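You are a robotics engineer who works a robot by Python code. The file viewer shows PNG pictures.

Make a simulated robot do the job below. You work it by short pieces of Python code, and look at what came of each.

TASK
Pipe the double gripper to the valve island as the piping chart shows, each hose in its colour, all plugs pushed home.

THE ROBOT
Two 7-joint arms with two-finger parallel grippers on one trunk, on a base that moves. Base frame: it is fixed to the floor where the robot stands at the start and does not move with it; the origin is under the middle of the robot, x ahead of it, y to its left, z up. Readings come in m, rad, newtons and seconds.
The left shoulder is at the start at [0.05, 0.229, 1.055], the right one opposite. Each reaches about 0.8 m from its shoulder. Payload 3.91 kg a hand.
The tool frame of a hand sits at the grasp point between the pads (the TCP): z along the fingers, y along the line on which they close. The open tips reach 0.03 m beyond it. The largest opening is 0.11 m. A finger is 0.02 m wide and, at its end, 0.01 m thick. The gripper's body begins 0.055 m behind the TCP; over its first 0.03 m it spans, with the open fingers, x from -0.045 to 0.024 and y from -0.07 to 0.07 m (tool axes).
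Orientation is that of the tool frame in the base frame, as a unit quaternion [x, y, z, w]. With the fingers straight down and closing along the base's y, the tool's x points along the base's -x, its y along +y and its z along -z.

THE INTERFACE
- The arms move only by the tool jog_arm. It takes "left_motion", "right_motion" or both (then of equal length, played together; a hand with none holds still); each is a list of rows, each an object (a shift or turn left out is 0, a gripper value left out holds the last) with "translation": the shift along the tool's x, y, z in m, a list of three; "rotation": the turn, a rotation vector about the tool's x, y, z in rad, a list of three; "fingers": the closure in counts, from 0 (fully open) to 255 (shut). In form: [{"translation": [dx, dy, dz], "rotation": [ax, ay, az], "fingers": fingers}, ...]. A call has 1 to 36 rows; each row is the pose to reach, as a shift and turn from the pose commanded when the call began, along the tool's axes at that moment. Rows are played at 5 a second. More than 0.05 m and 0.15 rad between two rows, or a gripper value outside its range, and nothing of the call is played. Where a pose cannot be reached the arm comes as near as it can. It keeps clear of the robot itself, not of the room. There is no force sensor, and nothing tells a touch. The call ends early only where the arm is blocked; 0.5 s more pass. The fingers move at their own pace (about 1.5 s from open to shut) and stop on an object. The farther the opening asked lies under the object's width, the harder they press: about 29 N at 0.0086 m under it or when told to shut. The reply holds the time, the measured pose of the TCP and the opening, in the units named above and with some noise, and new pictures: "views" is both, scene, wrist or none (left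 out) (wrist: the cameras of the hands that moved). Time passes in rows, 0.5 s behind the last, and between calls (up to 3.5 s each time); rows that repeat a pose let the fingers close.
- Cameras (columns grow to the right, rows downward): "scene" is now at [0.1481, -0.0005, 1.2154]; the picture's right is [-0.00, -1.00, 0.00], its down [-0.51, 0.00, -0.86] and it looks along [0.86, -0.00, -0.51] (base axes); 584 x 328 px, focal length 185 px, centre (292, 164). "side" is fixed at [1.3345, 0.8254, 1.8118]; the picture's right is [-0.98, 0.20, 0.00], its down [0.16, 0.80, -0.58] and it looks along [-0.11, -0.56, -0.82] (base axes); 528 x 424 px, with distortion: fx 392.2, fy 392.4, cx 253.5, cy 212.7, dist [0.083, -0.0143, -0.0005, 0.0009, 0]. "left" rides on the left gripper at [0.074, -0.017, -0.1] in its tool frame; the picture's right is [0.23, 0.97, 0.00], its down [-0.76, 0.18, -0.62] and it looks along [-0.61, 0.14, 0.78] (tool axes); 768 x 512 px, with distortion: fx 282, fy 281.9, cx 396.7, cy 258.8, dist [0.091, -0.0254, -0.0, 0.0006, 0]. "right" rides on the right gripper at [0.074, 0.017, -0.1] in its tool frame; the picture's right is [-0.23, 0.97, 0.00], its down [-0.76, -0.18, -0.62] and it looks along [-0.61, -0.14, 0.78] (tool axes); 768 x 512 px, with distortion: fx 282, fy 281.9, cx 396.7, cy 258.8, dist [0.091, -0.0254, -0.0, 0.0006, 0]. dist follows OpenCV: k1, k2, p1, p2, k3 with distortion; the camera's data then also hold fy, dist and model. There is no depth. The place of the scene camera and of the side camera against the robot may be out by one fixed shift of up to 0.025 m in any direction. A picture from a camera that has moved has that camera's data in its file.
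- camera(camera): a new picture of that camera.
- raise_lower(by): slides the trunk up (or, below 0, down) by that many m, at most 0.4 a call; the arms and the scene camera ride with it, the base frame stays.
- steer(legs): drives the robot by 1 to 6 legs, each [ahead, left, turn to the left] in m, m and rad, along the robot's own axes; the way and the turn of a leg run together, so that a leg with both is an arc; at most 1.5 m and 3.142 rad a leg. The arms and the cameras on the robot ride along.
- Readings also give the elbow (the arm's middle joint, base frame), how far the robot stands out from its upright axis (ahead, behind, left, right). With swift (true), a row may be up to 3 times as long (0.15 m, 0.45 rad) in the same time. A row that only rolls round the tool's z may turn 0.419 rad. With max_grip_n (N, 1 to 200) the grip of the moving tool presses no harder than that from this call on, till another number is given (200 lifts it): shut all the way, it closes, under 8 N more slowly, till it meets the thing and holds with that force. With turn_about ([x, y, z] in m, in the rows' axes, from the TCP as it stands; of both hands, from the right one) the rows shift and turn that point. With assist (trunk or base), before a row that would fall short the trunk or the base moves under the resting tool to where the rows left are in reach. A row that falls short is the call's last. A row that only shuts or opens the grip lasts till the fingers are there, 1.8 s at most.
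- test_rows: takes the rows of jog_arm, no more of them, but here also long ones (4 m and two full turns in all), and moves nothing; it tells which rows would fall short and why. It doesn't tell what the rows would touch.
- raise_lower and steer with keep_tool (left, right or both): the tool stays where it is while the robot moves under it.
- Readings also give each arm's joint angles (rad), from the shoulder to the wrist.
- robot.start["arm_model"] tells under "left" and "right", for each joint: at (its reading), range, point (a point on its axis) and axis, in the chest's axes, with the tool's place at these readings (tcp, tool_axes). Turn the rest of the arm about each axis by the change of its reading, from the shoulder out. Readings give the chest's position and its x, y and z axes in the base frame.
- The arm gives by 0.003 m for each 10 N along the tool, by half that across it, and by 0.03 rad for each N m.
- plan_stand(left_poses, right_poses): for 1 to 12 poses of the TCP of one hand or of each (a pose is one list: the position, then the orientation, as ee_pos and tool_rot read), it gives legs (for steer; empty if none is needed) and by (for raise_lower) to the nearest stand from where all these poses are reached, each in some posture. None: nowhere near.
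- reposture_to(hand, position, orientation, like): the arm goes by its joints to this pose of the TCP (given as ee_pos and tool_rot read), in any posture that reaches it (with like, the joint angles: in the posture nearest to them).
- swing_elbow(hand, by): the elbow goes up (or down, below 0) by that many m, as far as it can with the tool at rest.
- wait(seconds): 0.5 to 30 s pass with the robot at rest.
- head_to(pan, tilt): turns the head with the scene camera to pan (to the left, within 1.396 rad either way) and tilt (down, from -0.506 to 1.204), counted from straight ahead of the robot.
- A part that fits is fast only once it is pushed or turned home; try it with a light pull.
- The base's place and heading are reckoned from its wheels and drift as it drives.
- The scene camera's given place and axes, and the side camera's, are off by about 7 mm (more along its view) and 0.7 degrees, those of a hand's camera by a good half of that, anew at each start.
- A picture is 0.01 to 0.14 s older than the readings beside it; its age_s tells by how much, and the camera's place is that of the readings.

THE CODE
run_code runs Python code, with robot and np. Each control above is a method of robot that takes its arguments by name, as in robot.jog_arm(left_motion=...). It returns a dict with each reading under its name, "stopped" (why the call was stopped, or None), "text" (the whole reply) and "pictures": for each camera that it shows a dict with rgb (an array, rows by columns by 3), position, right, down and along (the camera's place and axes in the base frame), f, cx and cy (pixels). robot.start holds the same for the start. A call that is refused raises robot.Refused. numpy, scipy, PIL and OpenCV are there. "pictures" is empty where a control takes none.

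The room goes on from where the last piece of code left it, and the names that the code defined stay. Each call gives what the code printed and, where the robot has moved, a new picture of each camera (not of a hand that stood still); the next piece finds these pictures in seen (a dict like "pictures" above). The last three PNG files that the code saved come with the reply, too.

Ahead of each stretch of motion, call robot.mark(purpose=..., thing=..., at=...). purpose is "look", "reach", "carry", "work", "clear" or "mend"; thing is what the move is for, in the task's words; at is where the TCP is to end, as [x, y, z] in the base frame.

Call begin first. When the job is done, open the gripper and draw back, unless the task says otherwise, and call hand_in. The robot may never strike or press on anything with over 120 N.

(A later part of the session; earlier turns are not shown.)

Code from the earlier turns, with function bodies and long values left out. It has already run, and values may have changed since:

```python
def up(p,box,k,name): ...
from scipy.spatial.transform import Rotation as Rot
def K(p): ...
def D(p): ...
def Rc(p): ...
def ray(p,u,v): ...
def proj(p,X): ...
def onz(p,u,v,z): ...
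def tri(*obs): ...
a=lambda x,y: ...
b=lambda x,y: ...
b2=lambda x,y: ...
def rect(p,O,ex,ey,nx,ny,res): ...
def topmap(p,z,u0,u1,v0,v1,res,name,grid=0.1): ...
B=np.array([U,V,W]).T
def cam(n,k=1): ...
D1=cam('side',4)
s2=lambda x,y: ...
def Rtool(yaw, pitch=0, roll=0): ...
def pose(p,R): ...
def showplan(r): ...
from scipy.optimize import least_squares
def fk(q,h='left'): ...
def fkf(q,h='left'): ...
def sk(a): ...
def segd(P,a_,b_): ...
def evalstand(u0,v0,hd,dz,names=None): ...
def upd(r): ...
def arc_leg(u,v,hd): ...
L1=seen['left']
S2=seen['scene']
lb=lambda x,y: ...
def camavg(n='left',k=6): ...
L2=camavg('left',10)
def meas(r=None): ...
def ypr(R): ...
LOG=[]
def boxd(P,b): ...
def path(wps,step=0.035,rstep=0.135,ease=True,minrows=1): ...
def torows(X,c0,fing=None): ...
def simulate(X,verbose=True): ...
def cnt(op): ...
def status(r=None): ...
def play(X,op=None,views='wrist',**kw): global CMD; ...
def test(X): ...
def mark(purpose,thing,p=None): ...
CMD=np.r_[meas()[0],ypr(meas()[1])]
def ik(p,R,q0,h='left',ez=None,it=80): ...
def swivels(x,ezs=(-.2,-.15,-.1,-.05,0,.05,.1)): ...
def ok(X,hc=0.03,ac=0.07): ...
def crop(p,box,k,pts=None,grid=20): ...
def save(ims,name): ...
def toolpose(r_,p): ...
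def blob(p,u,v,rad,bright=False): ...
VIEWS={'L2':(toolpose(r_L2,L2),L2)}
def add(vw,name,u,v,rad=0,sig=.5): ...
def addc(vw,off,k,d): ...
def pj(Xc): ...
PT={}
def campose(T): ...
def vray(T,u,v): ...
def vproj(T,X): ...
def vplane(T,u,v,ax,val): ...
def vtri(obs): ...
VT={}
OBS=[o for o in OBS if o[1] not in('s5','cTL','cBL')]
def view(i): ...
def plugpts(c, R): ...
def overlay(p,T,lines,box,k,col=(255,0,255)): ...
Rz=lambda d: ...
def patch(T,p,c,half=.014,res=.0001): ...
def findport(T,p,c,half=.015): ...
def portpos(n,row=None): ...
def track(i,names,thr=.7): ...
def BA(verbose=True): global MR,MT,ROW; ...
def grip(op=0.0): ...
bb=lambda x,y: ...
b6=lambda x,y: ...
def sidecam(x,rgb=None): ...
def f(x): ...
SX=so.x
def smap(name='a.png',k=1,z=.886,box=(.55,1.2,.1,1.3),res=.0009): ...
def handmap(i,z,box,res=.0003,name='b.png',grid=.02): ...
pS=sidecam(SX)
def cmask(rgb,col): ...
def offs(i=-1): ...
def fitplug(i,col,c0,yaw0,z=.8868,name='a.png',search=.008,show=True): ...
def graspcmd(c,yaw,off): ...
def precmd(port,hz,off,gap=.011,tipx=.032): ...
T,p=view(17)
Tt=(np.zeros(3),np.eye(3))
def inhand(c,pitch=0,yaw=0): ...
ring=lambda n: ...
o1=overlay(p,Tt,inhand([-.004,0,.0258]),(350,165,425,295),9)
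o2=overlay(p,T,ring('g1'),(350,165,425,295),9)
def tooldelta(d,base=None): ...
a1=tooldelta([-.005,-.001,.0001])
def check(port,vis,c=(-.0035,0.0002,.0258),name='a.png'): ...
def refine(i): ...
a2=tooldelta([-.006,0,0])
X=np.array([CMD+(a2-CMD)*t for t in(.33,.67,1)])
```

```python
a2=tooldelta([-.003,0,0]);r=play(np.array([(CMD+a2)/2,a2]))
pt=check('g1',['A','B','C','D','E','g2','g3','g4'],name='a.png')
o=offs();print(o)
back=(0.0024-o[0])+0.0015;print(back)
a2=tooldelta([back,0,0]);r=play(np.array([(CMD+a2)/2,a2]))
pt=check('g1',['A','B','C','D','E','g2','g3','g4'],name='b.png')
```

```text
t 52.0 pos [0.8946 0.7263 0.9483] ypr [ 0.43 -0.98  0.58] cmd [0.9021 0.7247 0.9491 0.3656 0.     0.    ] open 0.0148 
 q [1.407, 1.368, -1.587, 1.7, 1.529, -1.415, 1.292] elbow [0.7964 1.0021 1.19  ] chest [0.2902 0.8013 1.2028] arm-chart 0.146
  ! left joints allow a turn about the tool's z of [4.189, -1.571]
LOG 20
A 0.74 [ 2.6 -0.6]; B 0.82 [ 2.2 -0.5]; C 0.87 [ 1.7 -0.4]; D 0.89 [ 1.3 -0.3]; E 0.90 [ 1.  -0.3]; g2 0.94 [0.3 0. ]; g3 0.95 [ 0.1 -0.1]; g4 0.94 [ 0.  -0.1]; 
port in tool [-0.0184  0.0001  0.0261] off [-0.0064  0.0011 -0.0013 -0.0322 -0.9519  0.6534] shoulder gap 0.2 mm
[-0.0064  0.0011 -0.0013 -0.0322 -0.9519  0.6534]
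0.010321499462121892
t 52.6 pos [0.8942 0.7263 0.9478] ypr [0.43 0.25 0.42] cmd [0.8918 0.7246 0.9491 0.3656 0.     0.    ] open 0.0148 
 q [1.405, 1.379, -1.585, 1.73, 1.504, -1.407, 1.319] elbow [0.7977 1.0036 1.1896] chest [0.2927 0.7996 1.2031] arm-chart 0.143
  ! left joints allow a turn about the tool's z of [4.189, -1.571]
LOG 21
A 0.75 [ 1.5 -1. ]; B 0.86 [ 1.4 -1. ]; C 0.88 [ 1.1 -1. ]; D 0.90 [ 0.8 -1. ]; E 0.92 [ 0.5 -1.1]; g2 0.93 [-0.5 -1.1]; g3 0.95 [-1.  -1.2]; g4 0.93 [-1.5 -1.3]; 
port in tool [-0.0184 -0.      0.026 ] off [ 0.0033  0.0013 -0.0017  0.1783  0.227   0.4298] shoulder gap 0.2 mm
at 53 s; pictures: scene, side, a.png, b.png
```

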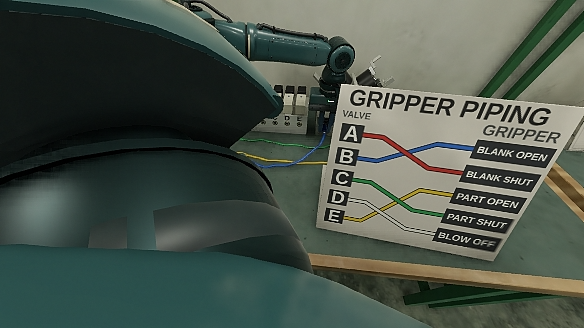

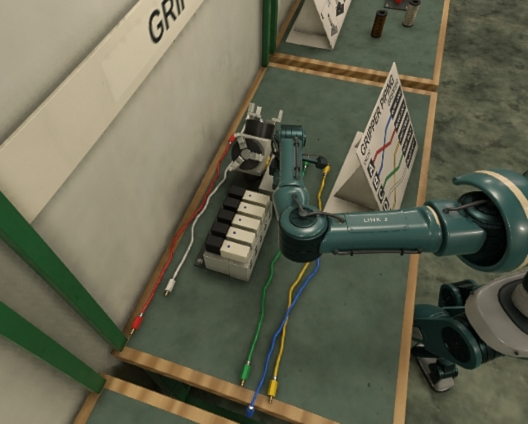

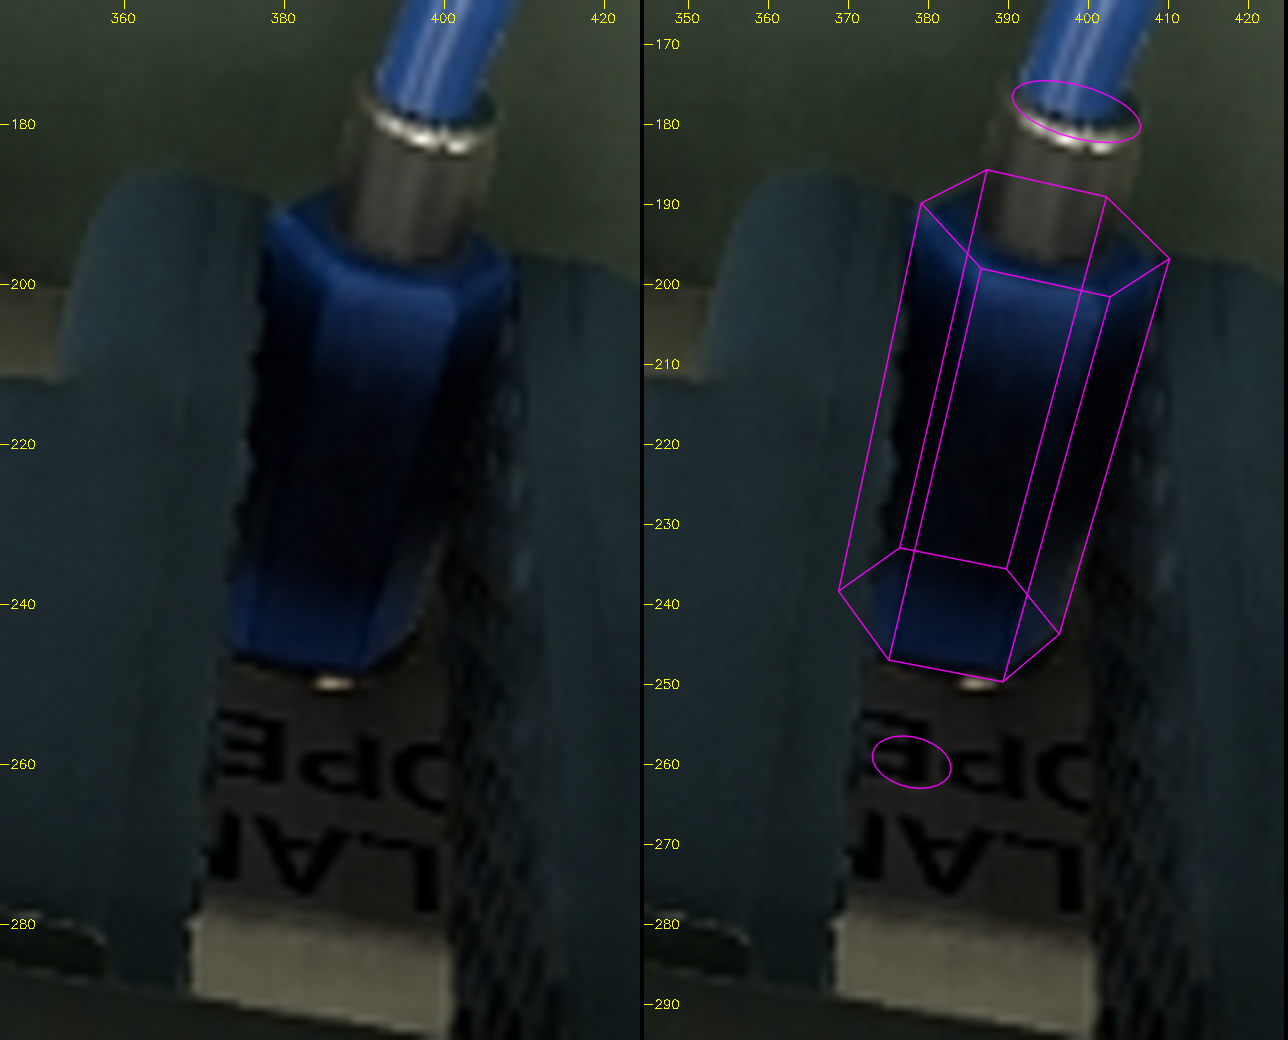

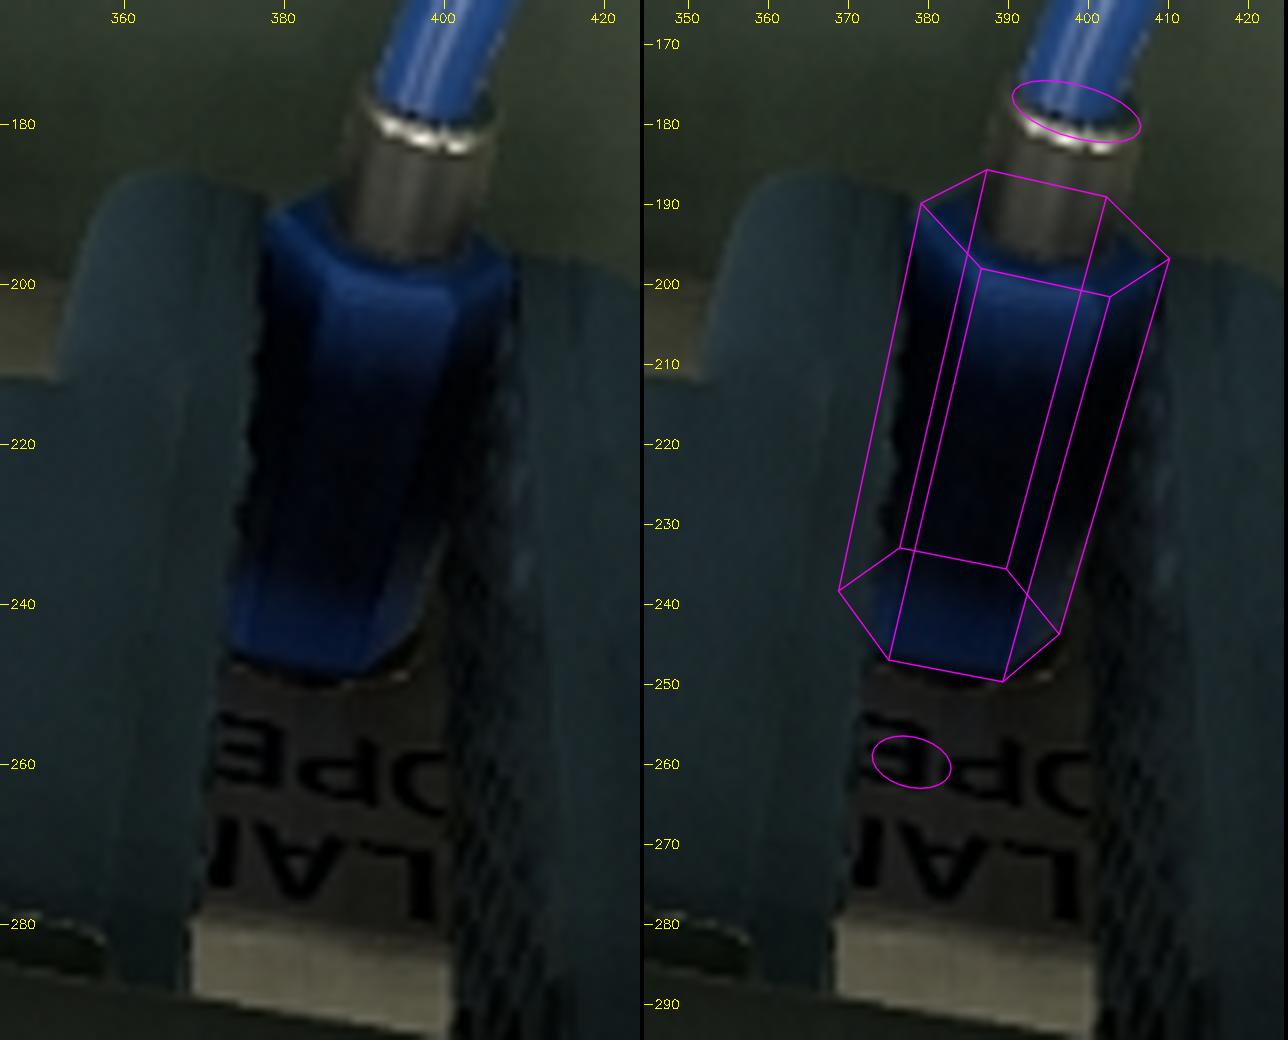

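```python
mark('clear','blue hose plug',CMD+[0,0,.03,0,0,0]);r=grip(0.028)
p_=smap()
X=path([CMD+[-.004,0,.025,0,0,0],[.86,.66,.975,-25,0,0],[.83,.595,.96,-70,0,0],[.806,.572,.945,-90,0,0]]);test(X)
up(p_,(220,340,300,424),10,'b.png')
```

```text
t 53.2 pos [0.8933 0.7253 0.9472] ypr [ 0.65 -0.11  0.44] cmd [0.8918 0.7246 0.9491 0.3656 0.     0.    ] open 0.0277 
 q [1.403, 1.375, -1.583, 1.728, 1.511, -1.408, 1.319] elbow [0.7985 1.0044 1.189 ] chest [0.293  0.8016 1.2026] arm-chart 0.143
  ! left joints allow a turn about the tool's z of [4.189, -1.571]
LOG 22
rows 14 ikerr 0.0000 arm-chart 0.072@13 hand-chart 0.031@13 fing-chart 0.102@11 island 0.033@0 block 0.056@11 dg 0.021@6 wall 0.206@6 post 0.435@0 elbow z 1.17 q [ 1.43  0.93 -1.59  1.65  1.48 -1.45  0.1 ]
every row is in reach
at 53 s; pictures: scene, left, side, a.png, b.png
```

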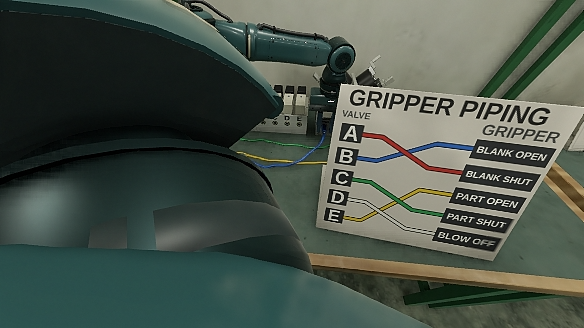

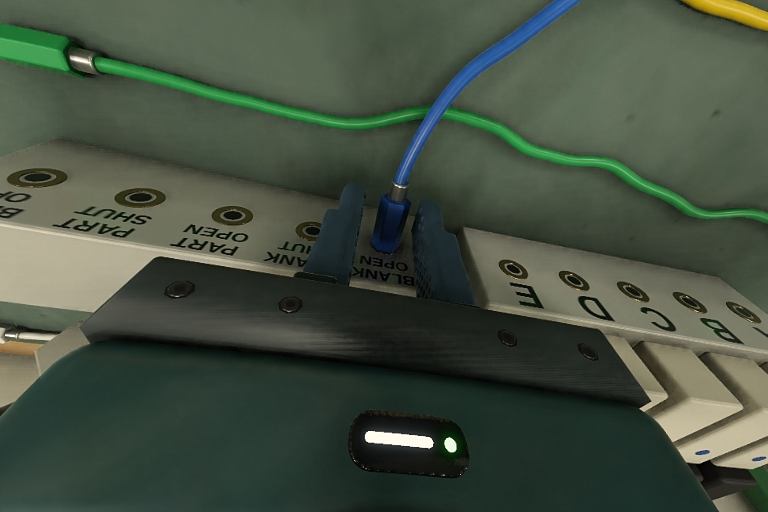

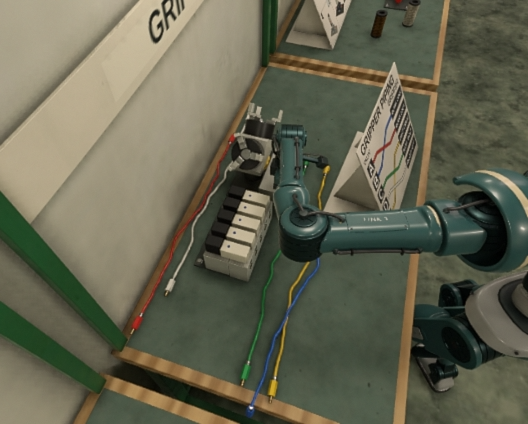

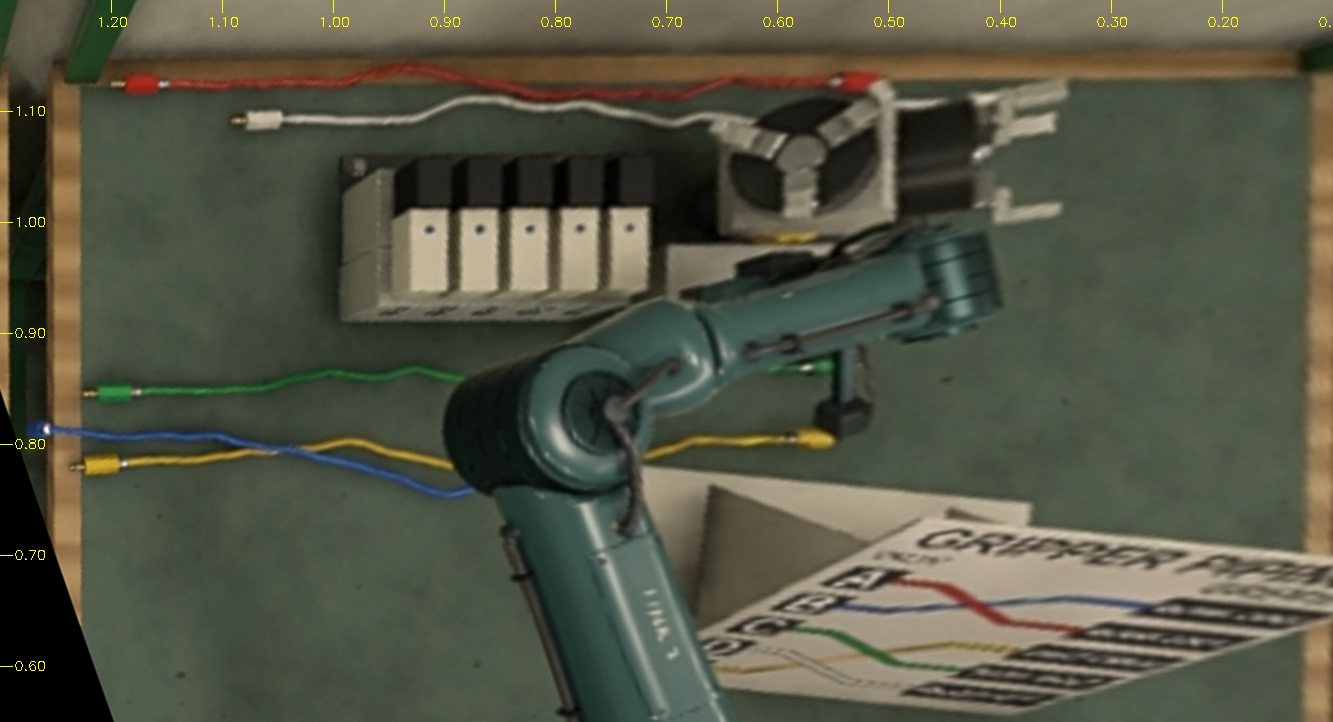

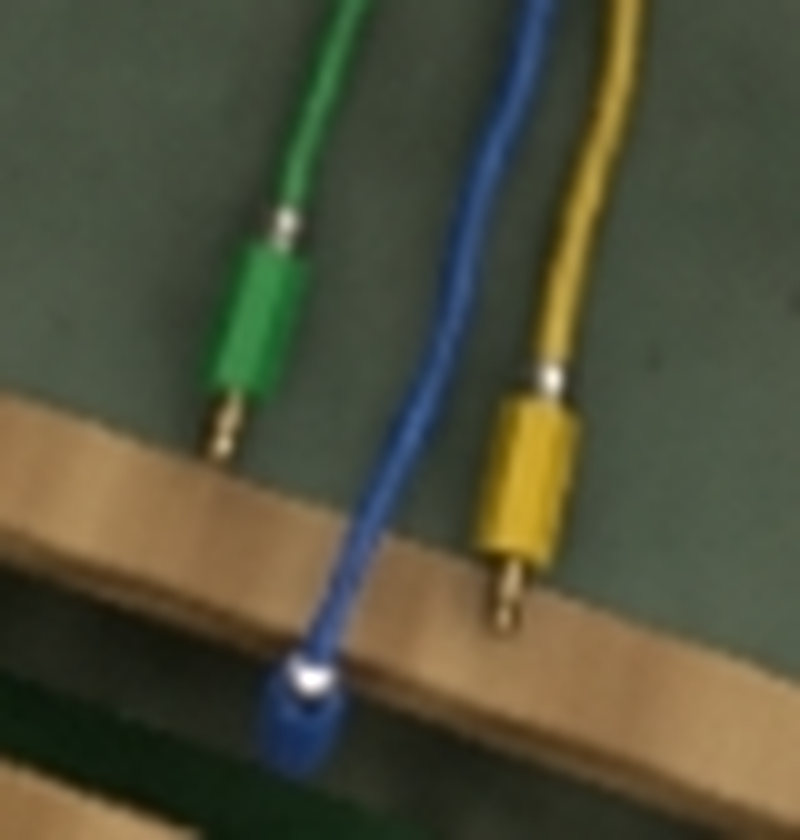

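```python
X=path([CMD+[-.006,0,.025,0,0,0],[.852,.66,.972,-25,0,0],[.825,.595,.96,-70,0,0],[.804,.572,.945,-90,0,0]])
if ok(X,hc=.025,ac=.068):
    mark('reach','yellow hose plug',[.805,.568,.912]);r=play(X,op=0.032)
    i=len(LOG)-1;track(i,['g3','g4','g5']);refine(i)
    cy,yy=fitplug(i,'yellow',(.805,.565),-90);print(offs())
```

```text
rows 14 ikerr 0.0000 arm-chart 0.071@13 hand-chart 0.029@13 fing-chart 0.095@6 island 0.033@0 block 0.057@11 dg 0.026@0 wall 0.211@0 post 0.435@0 elbow z 1.17 q [ 1.43  0.93 -1.59  1.66  1.48 -1.45  0.11]
every row is in reach
t 56.5 pos [0.8055 0.5726 0.942 ] ypr [-89.83  -0.26   0.02] cmd [  0.804   0.572   0.945 -90.      0.      0.   ] open 0.0317 
 q [1.452, 0.932, -1.62, 1.648, 1.489, -1.438, 0.106] elbow [0.8163 0.8685 1.1743] chest [0.2922 0.8005 1.1991] arm-chart 0.071
  ! left joints allow a turn about the tool's z of [2.967, -2.793]
LOG 23
g3 0.95 [ 0.  -1.1]; g4 0.96 [-0.2 -1.1]; g5 0.96 [-0.3 -1.2]; 
yellow plug [0.8062 0.5696 0.8868] yaw -88.2 fit 0.99
[ 0.002   0.0002 -0.0025  0.1592 -0.272   0.026 ]
at 56 s; pictures: scene, left, side, a.png
```

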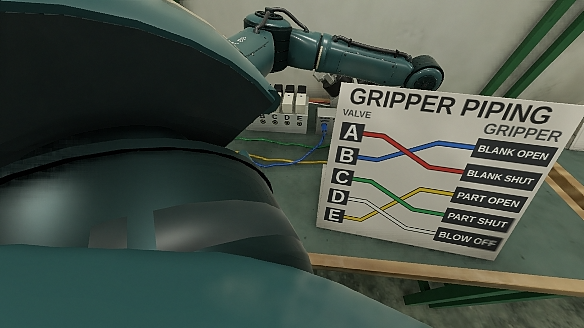

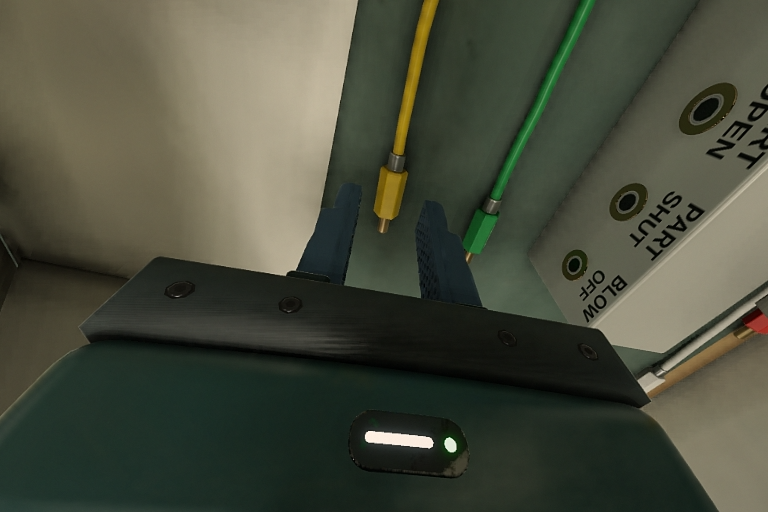

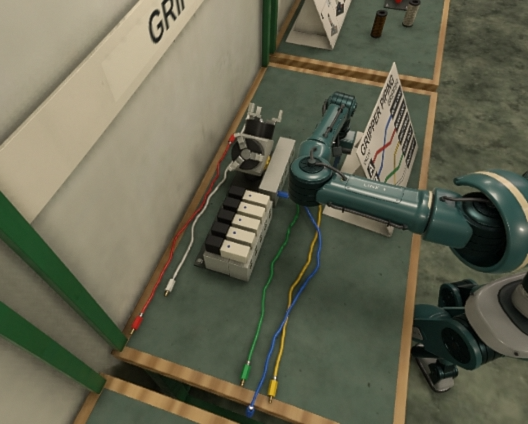

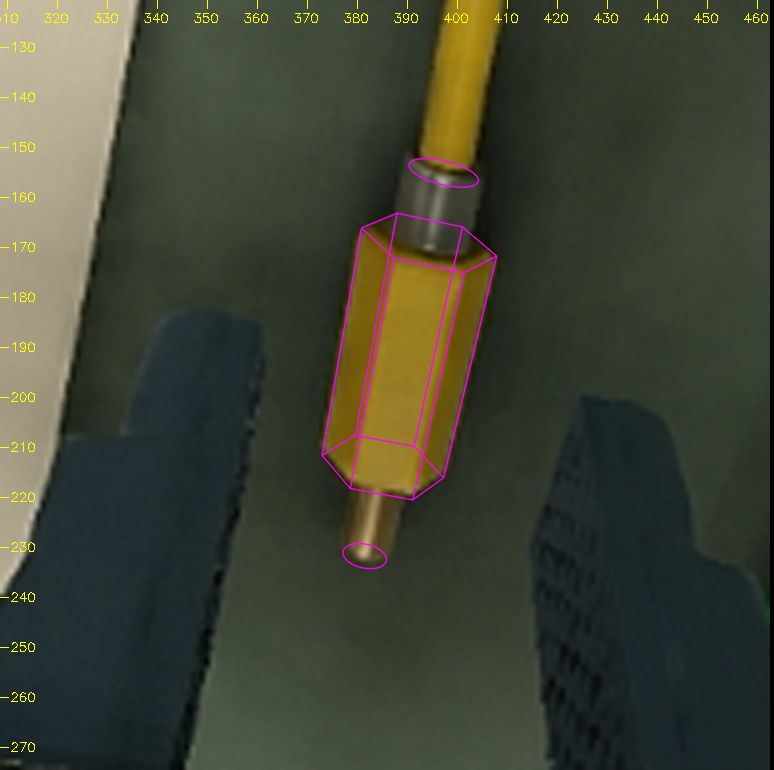

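```python
def take(c,yaw,off,op=None,vis=(),hc=.02,ac=.066):
    G=graspcmd(c,yaw,off);X=path([G],step=.018)
    assert ok(X,hc=hc,ac=ac)
    play(X,op=op,views='none');r=grip(0.0);assert 0.012<r['left_opening']<0.0175
    i=len(LOG)-1;view(i)
    if vis: track(i,vis);refine(i)
    T,_=view(i);h=(c-T[0])@T[1];print('plug in hand',h,'pitch',ypr(T[1])[1]);return h
h=take(cy,yy,offs(),vis=['g3','g4','g5'])
off=np.array([.0022,.0009,-.002,0.2,0,0])
Pp=precmd('g3',h[2],off,tipx=.0285-h[0]);print(Pp)
X=path([[.815,.575,.94,-72,0,0],[.84,.605,.95,-28,0,0],[.858,.641,.949,0,0,0],Pp])
if ok(X,hc=.02,ac=.066):
    mark('carry','yellow hose plug to PART OPEN',Pp);r=play(X)
    pt=check('g3',['B','C','D','E','g4','g5'],c=(h[0],0,h[2]))
```

```text
rows 2 ikerr 0.0000 arm-chart 0.070@0 hand-chart 0.033@1 fing-chart 0.097@1 island 0.146@1 block 0.040@1 dg 0.070@1 wall 0.255@1 post 0.617@0 elbow z 1.16 q [ 1.4   0.93 -1.64  1.64  1.46 -1.37  0.13]
every row is in reach
t 57.4 pos [0.8064 0.5733 0.9131] ypr [-88.65   0.06   0.1 ] cmd [  0.804    0.5724   0.9143 -88.3661   0.272   -0.026 ] open 0.0317 
 q [1.433, 0.923, -1.677, 1.628, 1.473, -1.361, 0.126] elbow [0.8158 0.8674 1.1658] chest [0.2923 0.8015 1.1958] arm-chart 0.072
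  ! left joints allow a turn about the tool's z of [3.142, -2.793]
LOG 24
t 58.1 pos [0.8063 0.5733 0.913 ] ypr [-88.65   0.06   0.1 ] cmd [  0.804    0.5724   0.9143 -88.3661   0.272   -0.026 ] open 0.0147 
 q [1.433, 0.923, -1.676, 1.628, 1.473, -1.361, 0.127] elbow [0.8157 0.8673 1.1659] chest [0.2923 0.8014 1.1958] arm-chart 0.072
  ! left joints allow a turn about the tool's z of [3.142, -2.793]
LOG 25
g3 low 0.31
g4 0.95 [0. 0.]; g5 0.86 [-0.3 -0.1]; 
plug in hand [-0.0033 -0.      0.0256] pitch 0.02002560679270629
[0.8693 0.645  0.949  0.2773 0.     0.    ]
rows 14 ikerr 0.0000 arm-chart 0.071@0 hand-chart 0.030@2 fing-chart 0.098@0 island 0.061@13 block 0.038@0 dg 0.038@6 wall 0.223@6 post 0.516@13 elbow z 1.18 q [ 1.48  1.15 -1.63  1.65  1.52 -1.43  1.46]
every row is in reach
t 61.4 pos [0.8694 0.6455 0.9469] ypr [0.2  0.13 0.39] cmd [0.8693 0.645  0.949  0.2773 0.     0.    ] open 0.0147 
 q [1.414, 1.15, -1.58, 1.646, 1.491, -1.429, 1.457] elbow [0.815  0.9373 1.1811] chest [0.2928 0.8016 1.204 ] arm-chart 0.112
  ! left joints allow a turn about the tool's z of [4.363, -1.396]
LOG 26
B low 0.42
C 0.85 [ 1.3 -0.5]; D 0.90 [ 1.  -0.5]; E 0.91 [ 0.8 -0.6]; g4 0.93 [-0.7 -0.9]; g5 0.95 [-1.  -0.9]; 
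port in tool [-0.0436  0.0004  0.0251] off [ 0.0014  0.0005 -0.0027 -0.0353  0.1616  0.3259] shoulder gap 25.5 mm
at 61 s; pictures: scene, left, side, a.png
```

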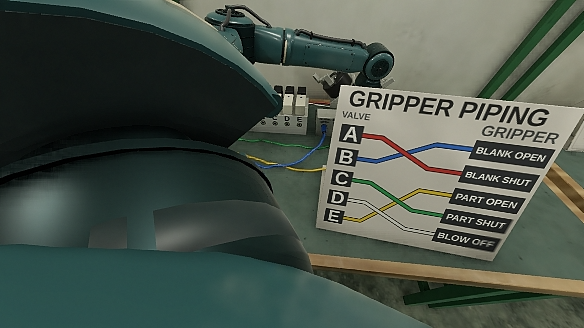

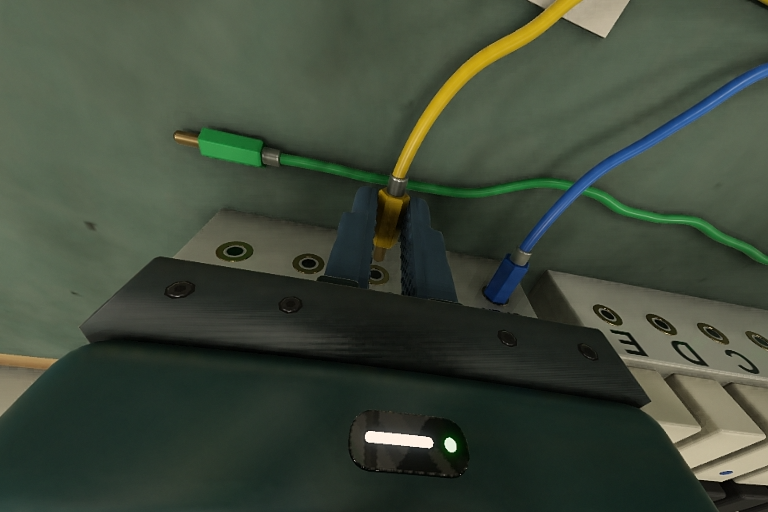

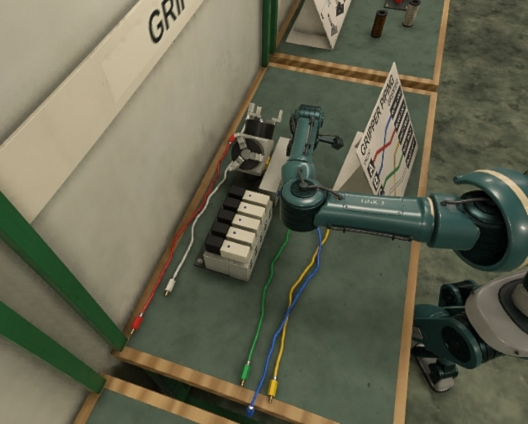

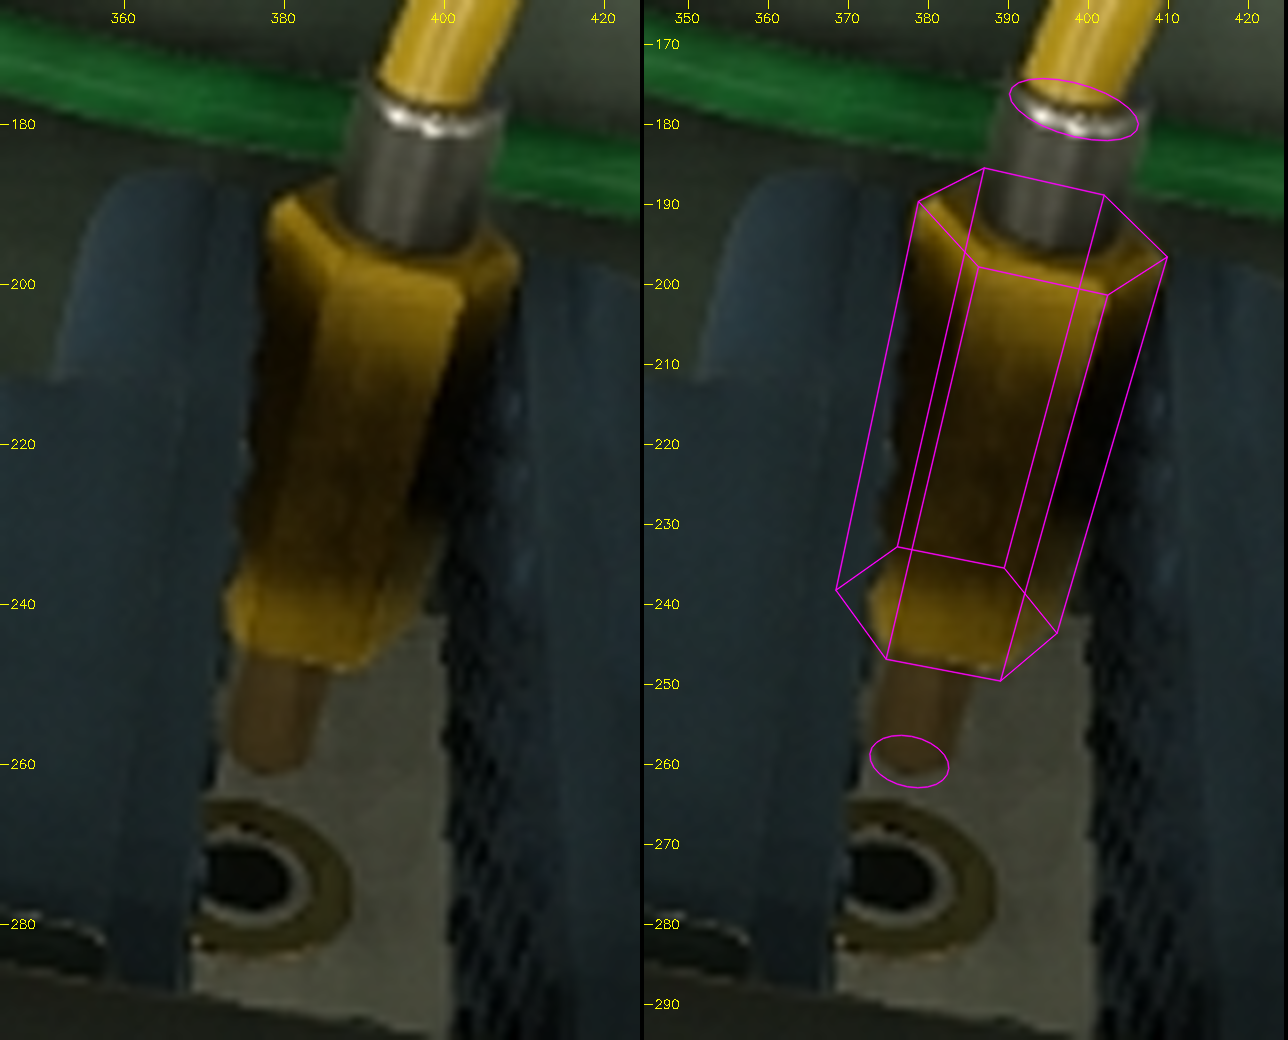

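```python
save([crop(L2,(550,240,680,370),6),crop(L1,(560,270,690,400),6)],'a.png')
save([crop(D1,(215,90,300,190),9),crop(S2,(305,35,400,100),7)],'b.png')
```

```text
at 61 s; pictures: a.png, b.png
```

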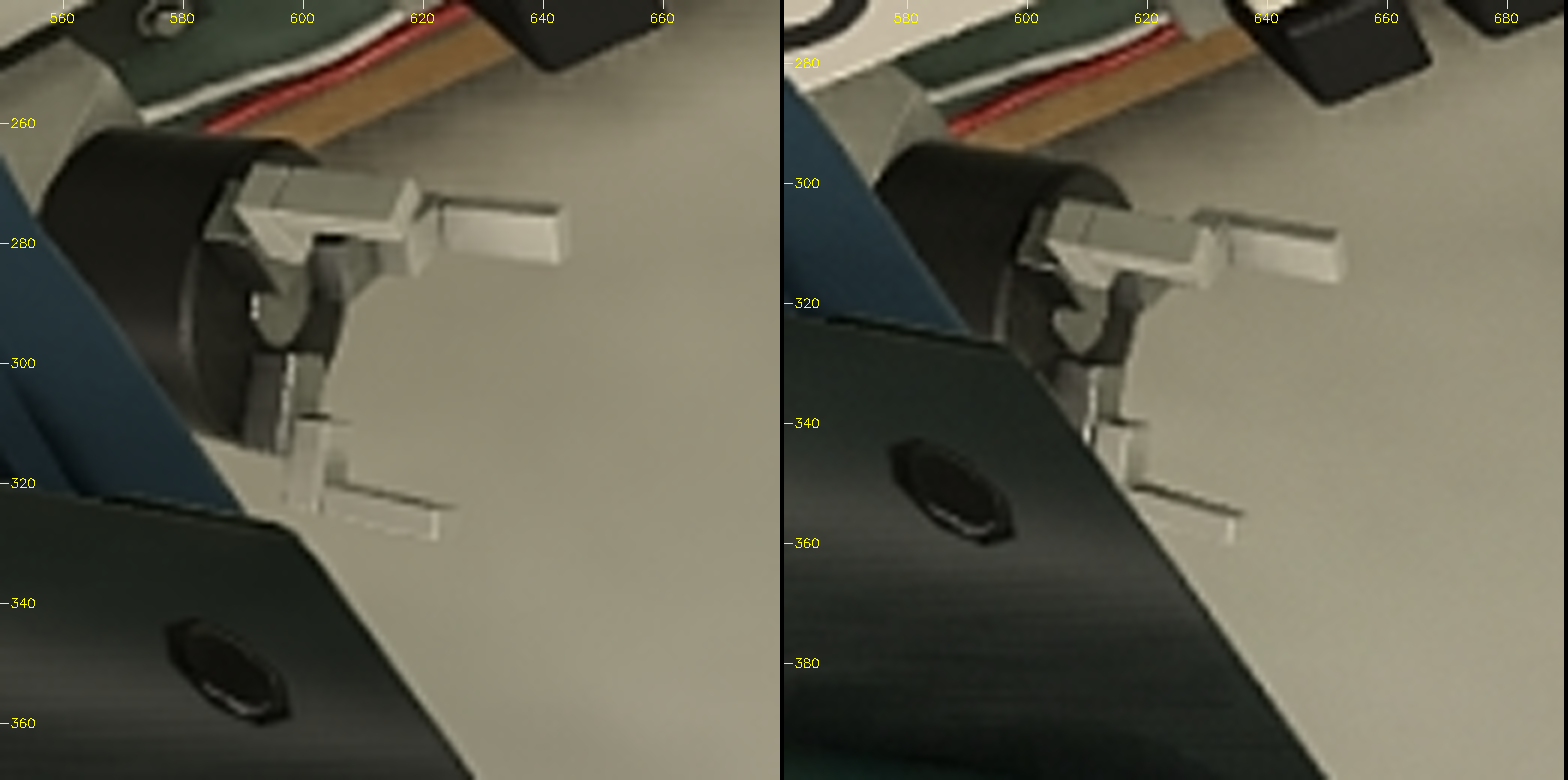

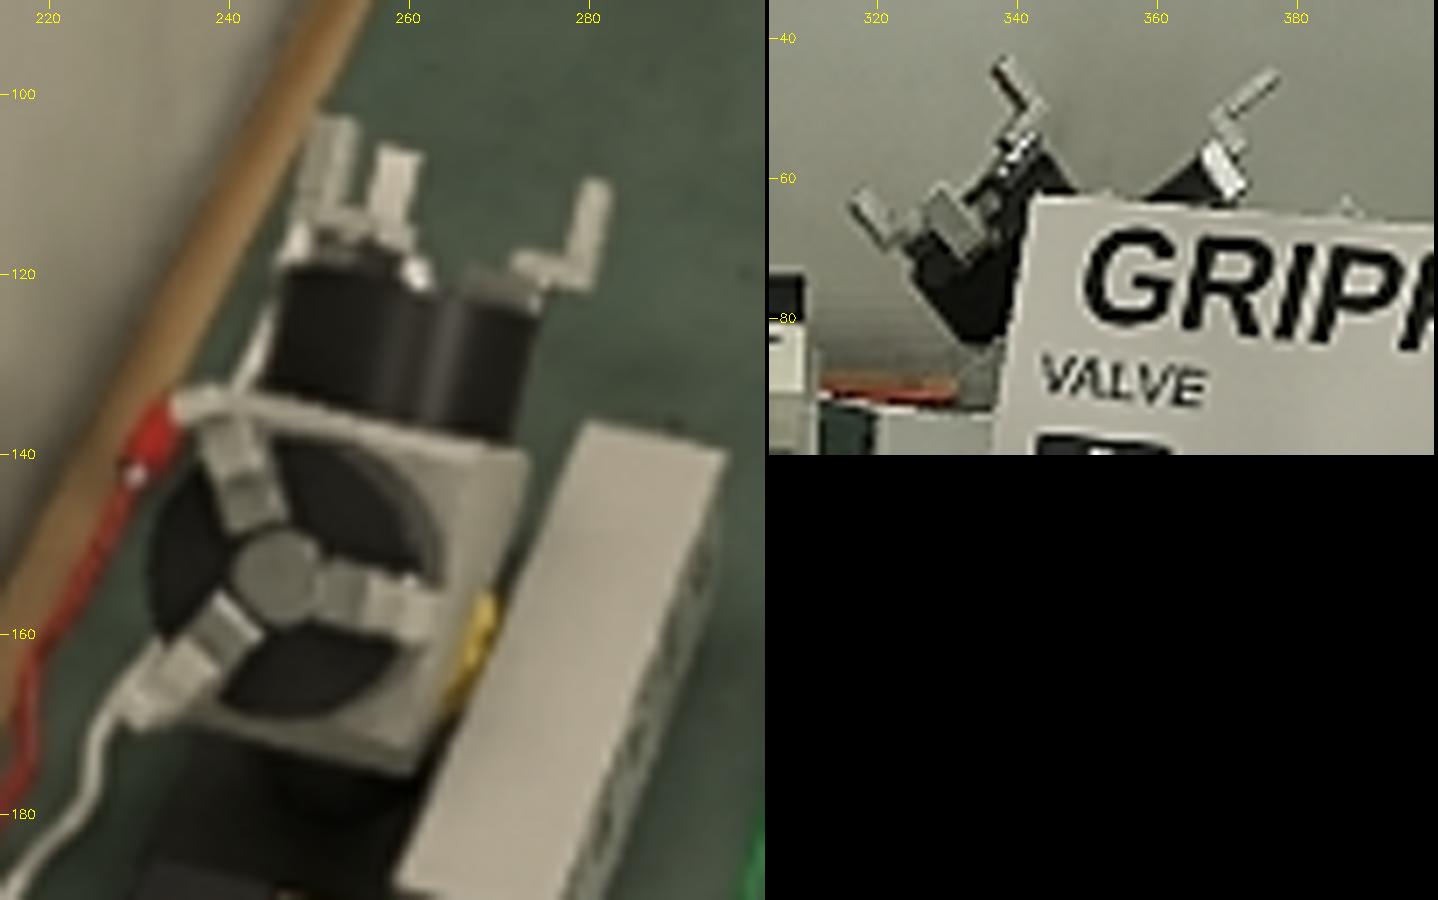

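```python
def mixtri(rays):
    A=np.zeros((3,3));b_=np.zeros(3)
    for o,d in rays:
        M=np.eye(3)-np.outer(d,d);A+=M;b_+=M@o
    X_=np.linalg.solve(A,b_);return X_,[round(float(np.linalg.norm(np.cross(X_-o,d))),4) for o,d in rays]
def sray(u,v): o,d=ray(pS,u,v);return o@B,d@B
def scray(p,u,v): o,d=ray(p,u,v);return o@B+[.004,.01,-.022],d@B
sd_=lambda x,y:sray(215+x/9-.5,90+y/9-.5);l2=lambda x,y:vray(VT['L2'],550+x/6-.5,240+y/6-.5);sc_=lambda x,y:scray(S2,305+(x-769)/7-.5,35+y/7-.5)
print('left front jaw tip',mixtri([sd_(420,610),l2(408,210)]))
print('left lower jaw tip',mixtri([sd_(135,705),l2(563,232)]),mixtri([sd_(135,705),sc_(858,197)]))
print('left upper jaw tip',mixtri([sd_(200,405),l2(443,522)]),mixtri([sd_(200,405),sc_(1000,63)]))
print('right upper jaw tip',mixtri([sd_(400,150),sc_(1276,73)]))
print('right front jaw tip',mixtri([sd_(598,182),sc_(1348,203)]))
```

```text
left front jaw tip (array([0.9578, 0.7413, 1.0647]), [0.0007, 0.0007])
left lower jaw tip (array([1.0332, 0.7726, 1.0326]), [0.0004, 0.0004]) (array([1.0261, 0.7877, 1.0507]), [0.0002, 0.0002])
left upper jaw tip (array([1.0326, 0.7111, 1.0933]), [0.0009, 0.0009]) (array([1.025 , 0.7282, 1.1112]), [0.0012, 0.0012])
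right upper jaw tip (array([1.0055, 0.6093, 1.1136]), [0.0044, 0.0044])
right front jaw tip (array([0.9554, 0.5737, 1.0812]), [0.0006, 0.0006])
at 61 s; pictures: none, as the robot has not moved
```

```python
def insert(port,pt,c,vis,thing,over=.0085):
    gap=c[0]-.0149-pt[0];dy=pt[1]-c[1];dz=pt[2]-c[2];o0=offs()[0]
    a1=tooldelta([-.005,dy,dz]);a2=tooldelta([-gap-over,dy,dz])
    X=np.array([a1]+[a1+(a2-a1)*t for t in(.2,.4,.58,.74,.88,1)])
    mark('work',thing,tooldelta([-gap,dy,dz]));play(X)
    p1=check(port,vis,c,'a.png')
    if c[0]-.0147-p1[0]>.0012: print('NOT HOME');return False
    a3=tooldelta([over+.002,0,0]);play(np.array([(CMD+a3)/2,a3]))
    p2=check(port,vis,c,'b.png');print('moved under pull %.2f mm; lag push %.1f pull %.1f'%((p1[0]-p2[0])*1e3,(offs(-2)[0]-o0)*1e3,(offs()[0]-o0)*1e3))
    return abs(p1[0]-p2[0])<.0006
good=insert('g3',pt,(-.0031,.0001,.0256),['C','D','E','g4','g5'],'push yellow plug into PART OPEN')
if good:
    mark('clear','yellow hose plug',CMD+[0,0,.03,0,0,0]);r=grip(0.028)
```

```text
t 63.1 pos [0.8964 0.6466 0.9484] ypr [ 0.07 -0.76  0.63] cmd [0.9034 0.6455 0.9496 0.2773 0.     0.    ] open 0.0147 
 q [1.408, 1.126, -1.566, 1.517, 1.52, -1.44, 1.344] elbow [0.8139 0.9294 1.1809] chest [0.2909 0.801  1.2043] arm-chart 0.128
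  ! left joints allow a turn about the tool's z of [4.189, -1.571]
LOG 27
C low 0.55
D 0.86 [ 3.2 -0.9]; E 0.86 [ 2.6 -0.8]; g4 0.93 [ 0.2 -0.5]; g5 0.95 [-0.2 -0.5]; 
port in tool [-0.0174 -0.      0.0255] off [-0.0061  0.0005 -0.0025 -0.2582 -0.6977  0.6219] shoulder gap -0.4 mm
t 63.8 pos [0.8959 0.6466 0.9479] ypr [0.31 0.39 0.34] cmd [0.8929 0.6454 0.9496 0.2773 0.     0.    ] open 0.0147 
 q [1.408, 1.134, -1.564, 1.548, 1.497, -1.435, 1.374] elbow [0.8148 0.9313 1.1801] chest [0.2922 0.8003 1.2044] arm-chart 0.125
  ! left joints allow a turn about the tool's z of [4.363, -1.571]
LOG 28
C low 0.59
D 0.85 [1.1 0.1]; E 0.89 [0.8 0.2]; g4 0.94 [-0.3  0.6]; g5 0.94 [-0.4  0.6]; 
port in tool [-0.0174 -0.      0.0255] off [ 0.0039  0.0006 -0.0028 -0.0176  0.3784  0.3083] shoulder gap -0.4 mm
moved under pull 0.05 mm; lag push -7.5 pull 2.5
t 64.4 pos [0.8944 0.6462 0.9474] ypr [ 0.32 -0.09  0.33] cmd [0.8929 0.6454 0.9496 0.2773 0.     0.    ] open 0.0276 
 q [1.407, 1.134, -1.562, 1.546, 1.504, -1.435, 1.372] elbow [0.8146 0.9316 1.1809] chest [0.2918 0.8007 1.2051] arm-chart 0.126
  ! left joints allow a turn about the tool's z of [4.363, -1.571]
LOG 29
at 64 s; pictures: scene, left, side, a.png, b.png
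```

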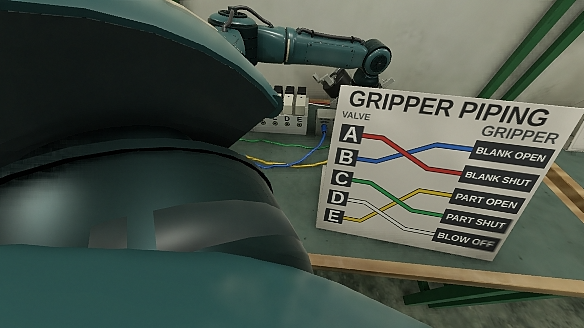

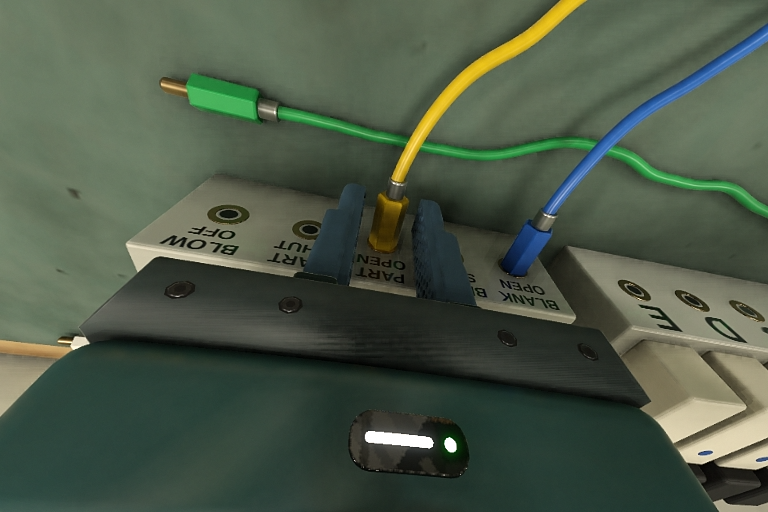

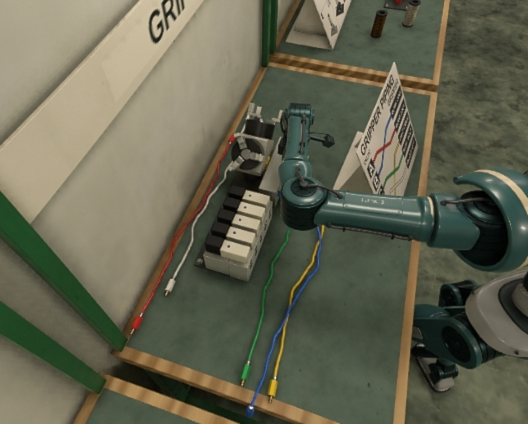

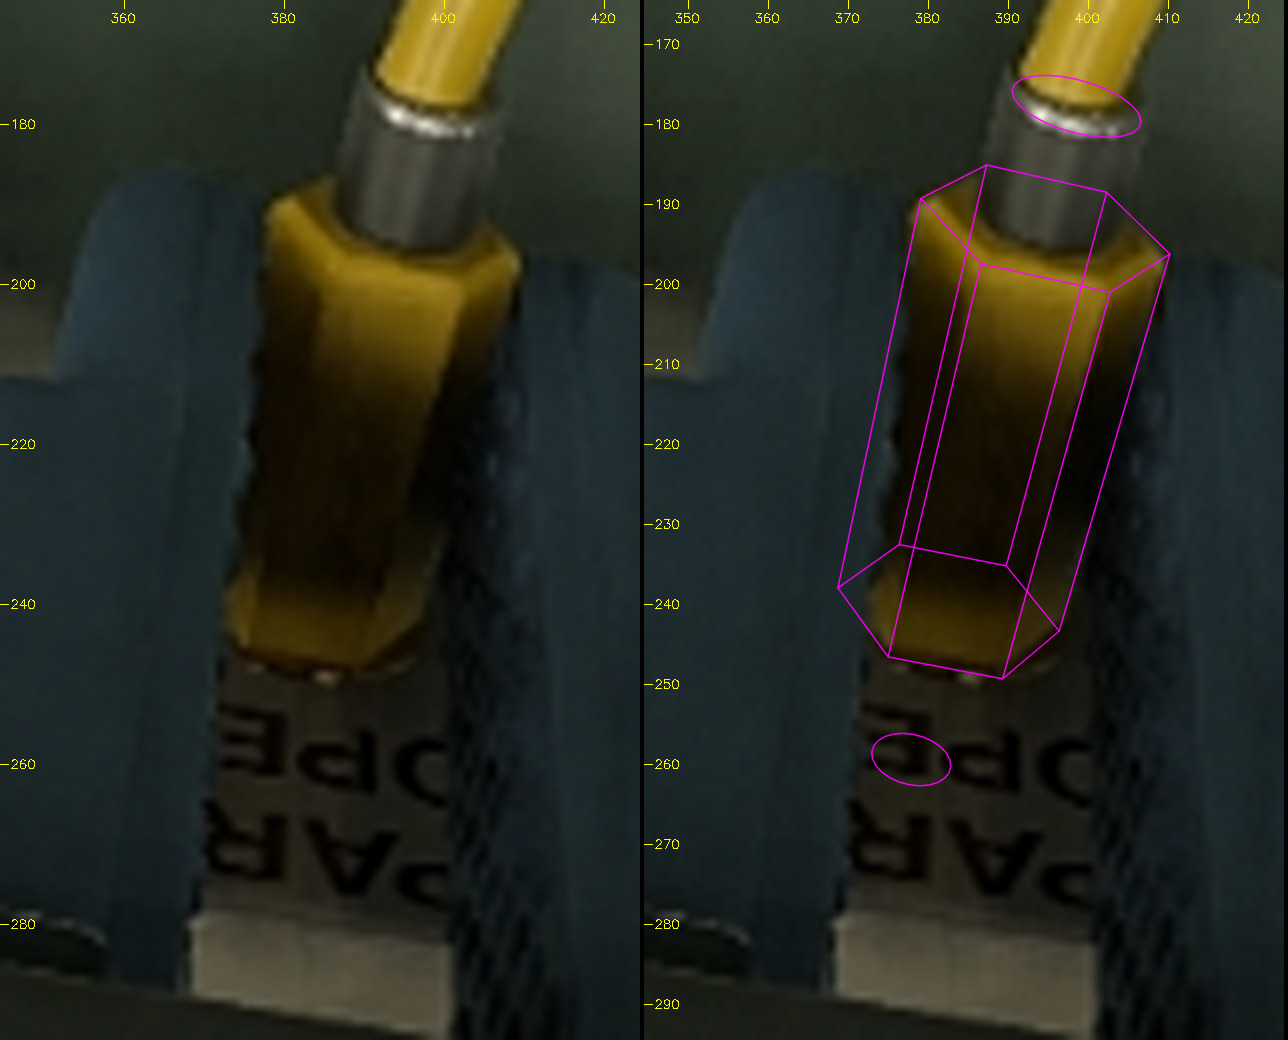

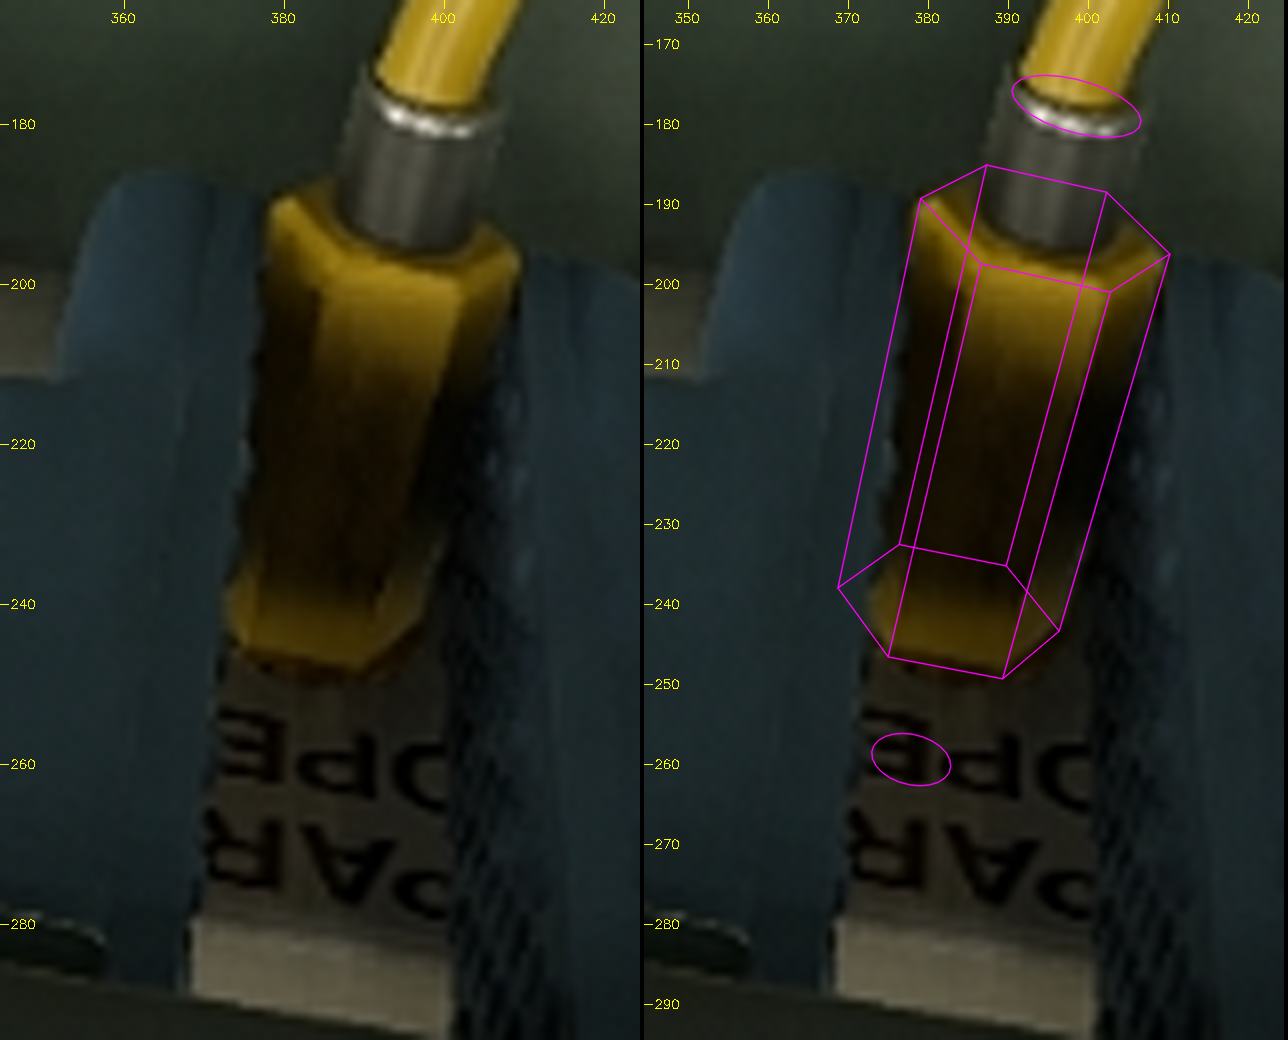

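```python
for q in [(160,257),(597,328)]: print('rail',vplane(Tt,*q,2,-.055))
for q in [(80,335),(650,402)]: print('rail top',vplane(Tt,*q,0,.024))
for q in [(90,345),(0,432),(640,408),(718,511)]: print('teal',vplane(Tt,*q,0,.027))
i=len(LOG)-1;track(i,['D','E','g5']);refine(i)
cg,yg=fitplug(i,'green',(.871,.553),-90)
save(crop(sidecam(SX,seen['side']['rgb']),(250,85,350,200),9),'b.png')
```

```text
rail [ 0.0222 -0.0547 -0.055 ]
rail [ 0.0229  0.0546 -0.055 ]
rail top [ 0.024  -0.0529 -0.0763]
rail top [ 0.024   0.0534 -0.0751]
teal [ 0.027  -0.0483 -0.0795]
teal [ 0.027  -0.0489 -0.0911]
teal [ 0.027   0.0458 -0.0785]
teal [ 0.027   0.0479 -0.0934]
D 0.87 [ 1.1 -0.8]; E 0.87 [ 0.7 -0.7]; g5 0.94 [-1.2 -0.6]; 
green plug [0.8709 0.5579 0.8868] yaw -88.0 fit 0.94
at 64 s; pictures: a.png, b.png
```

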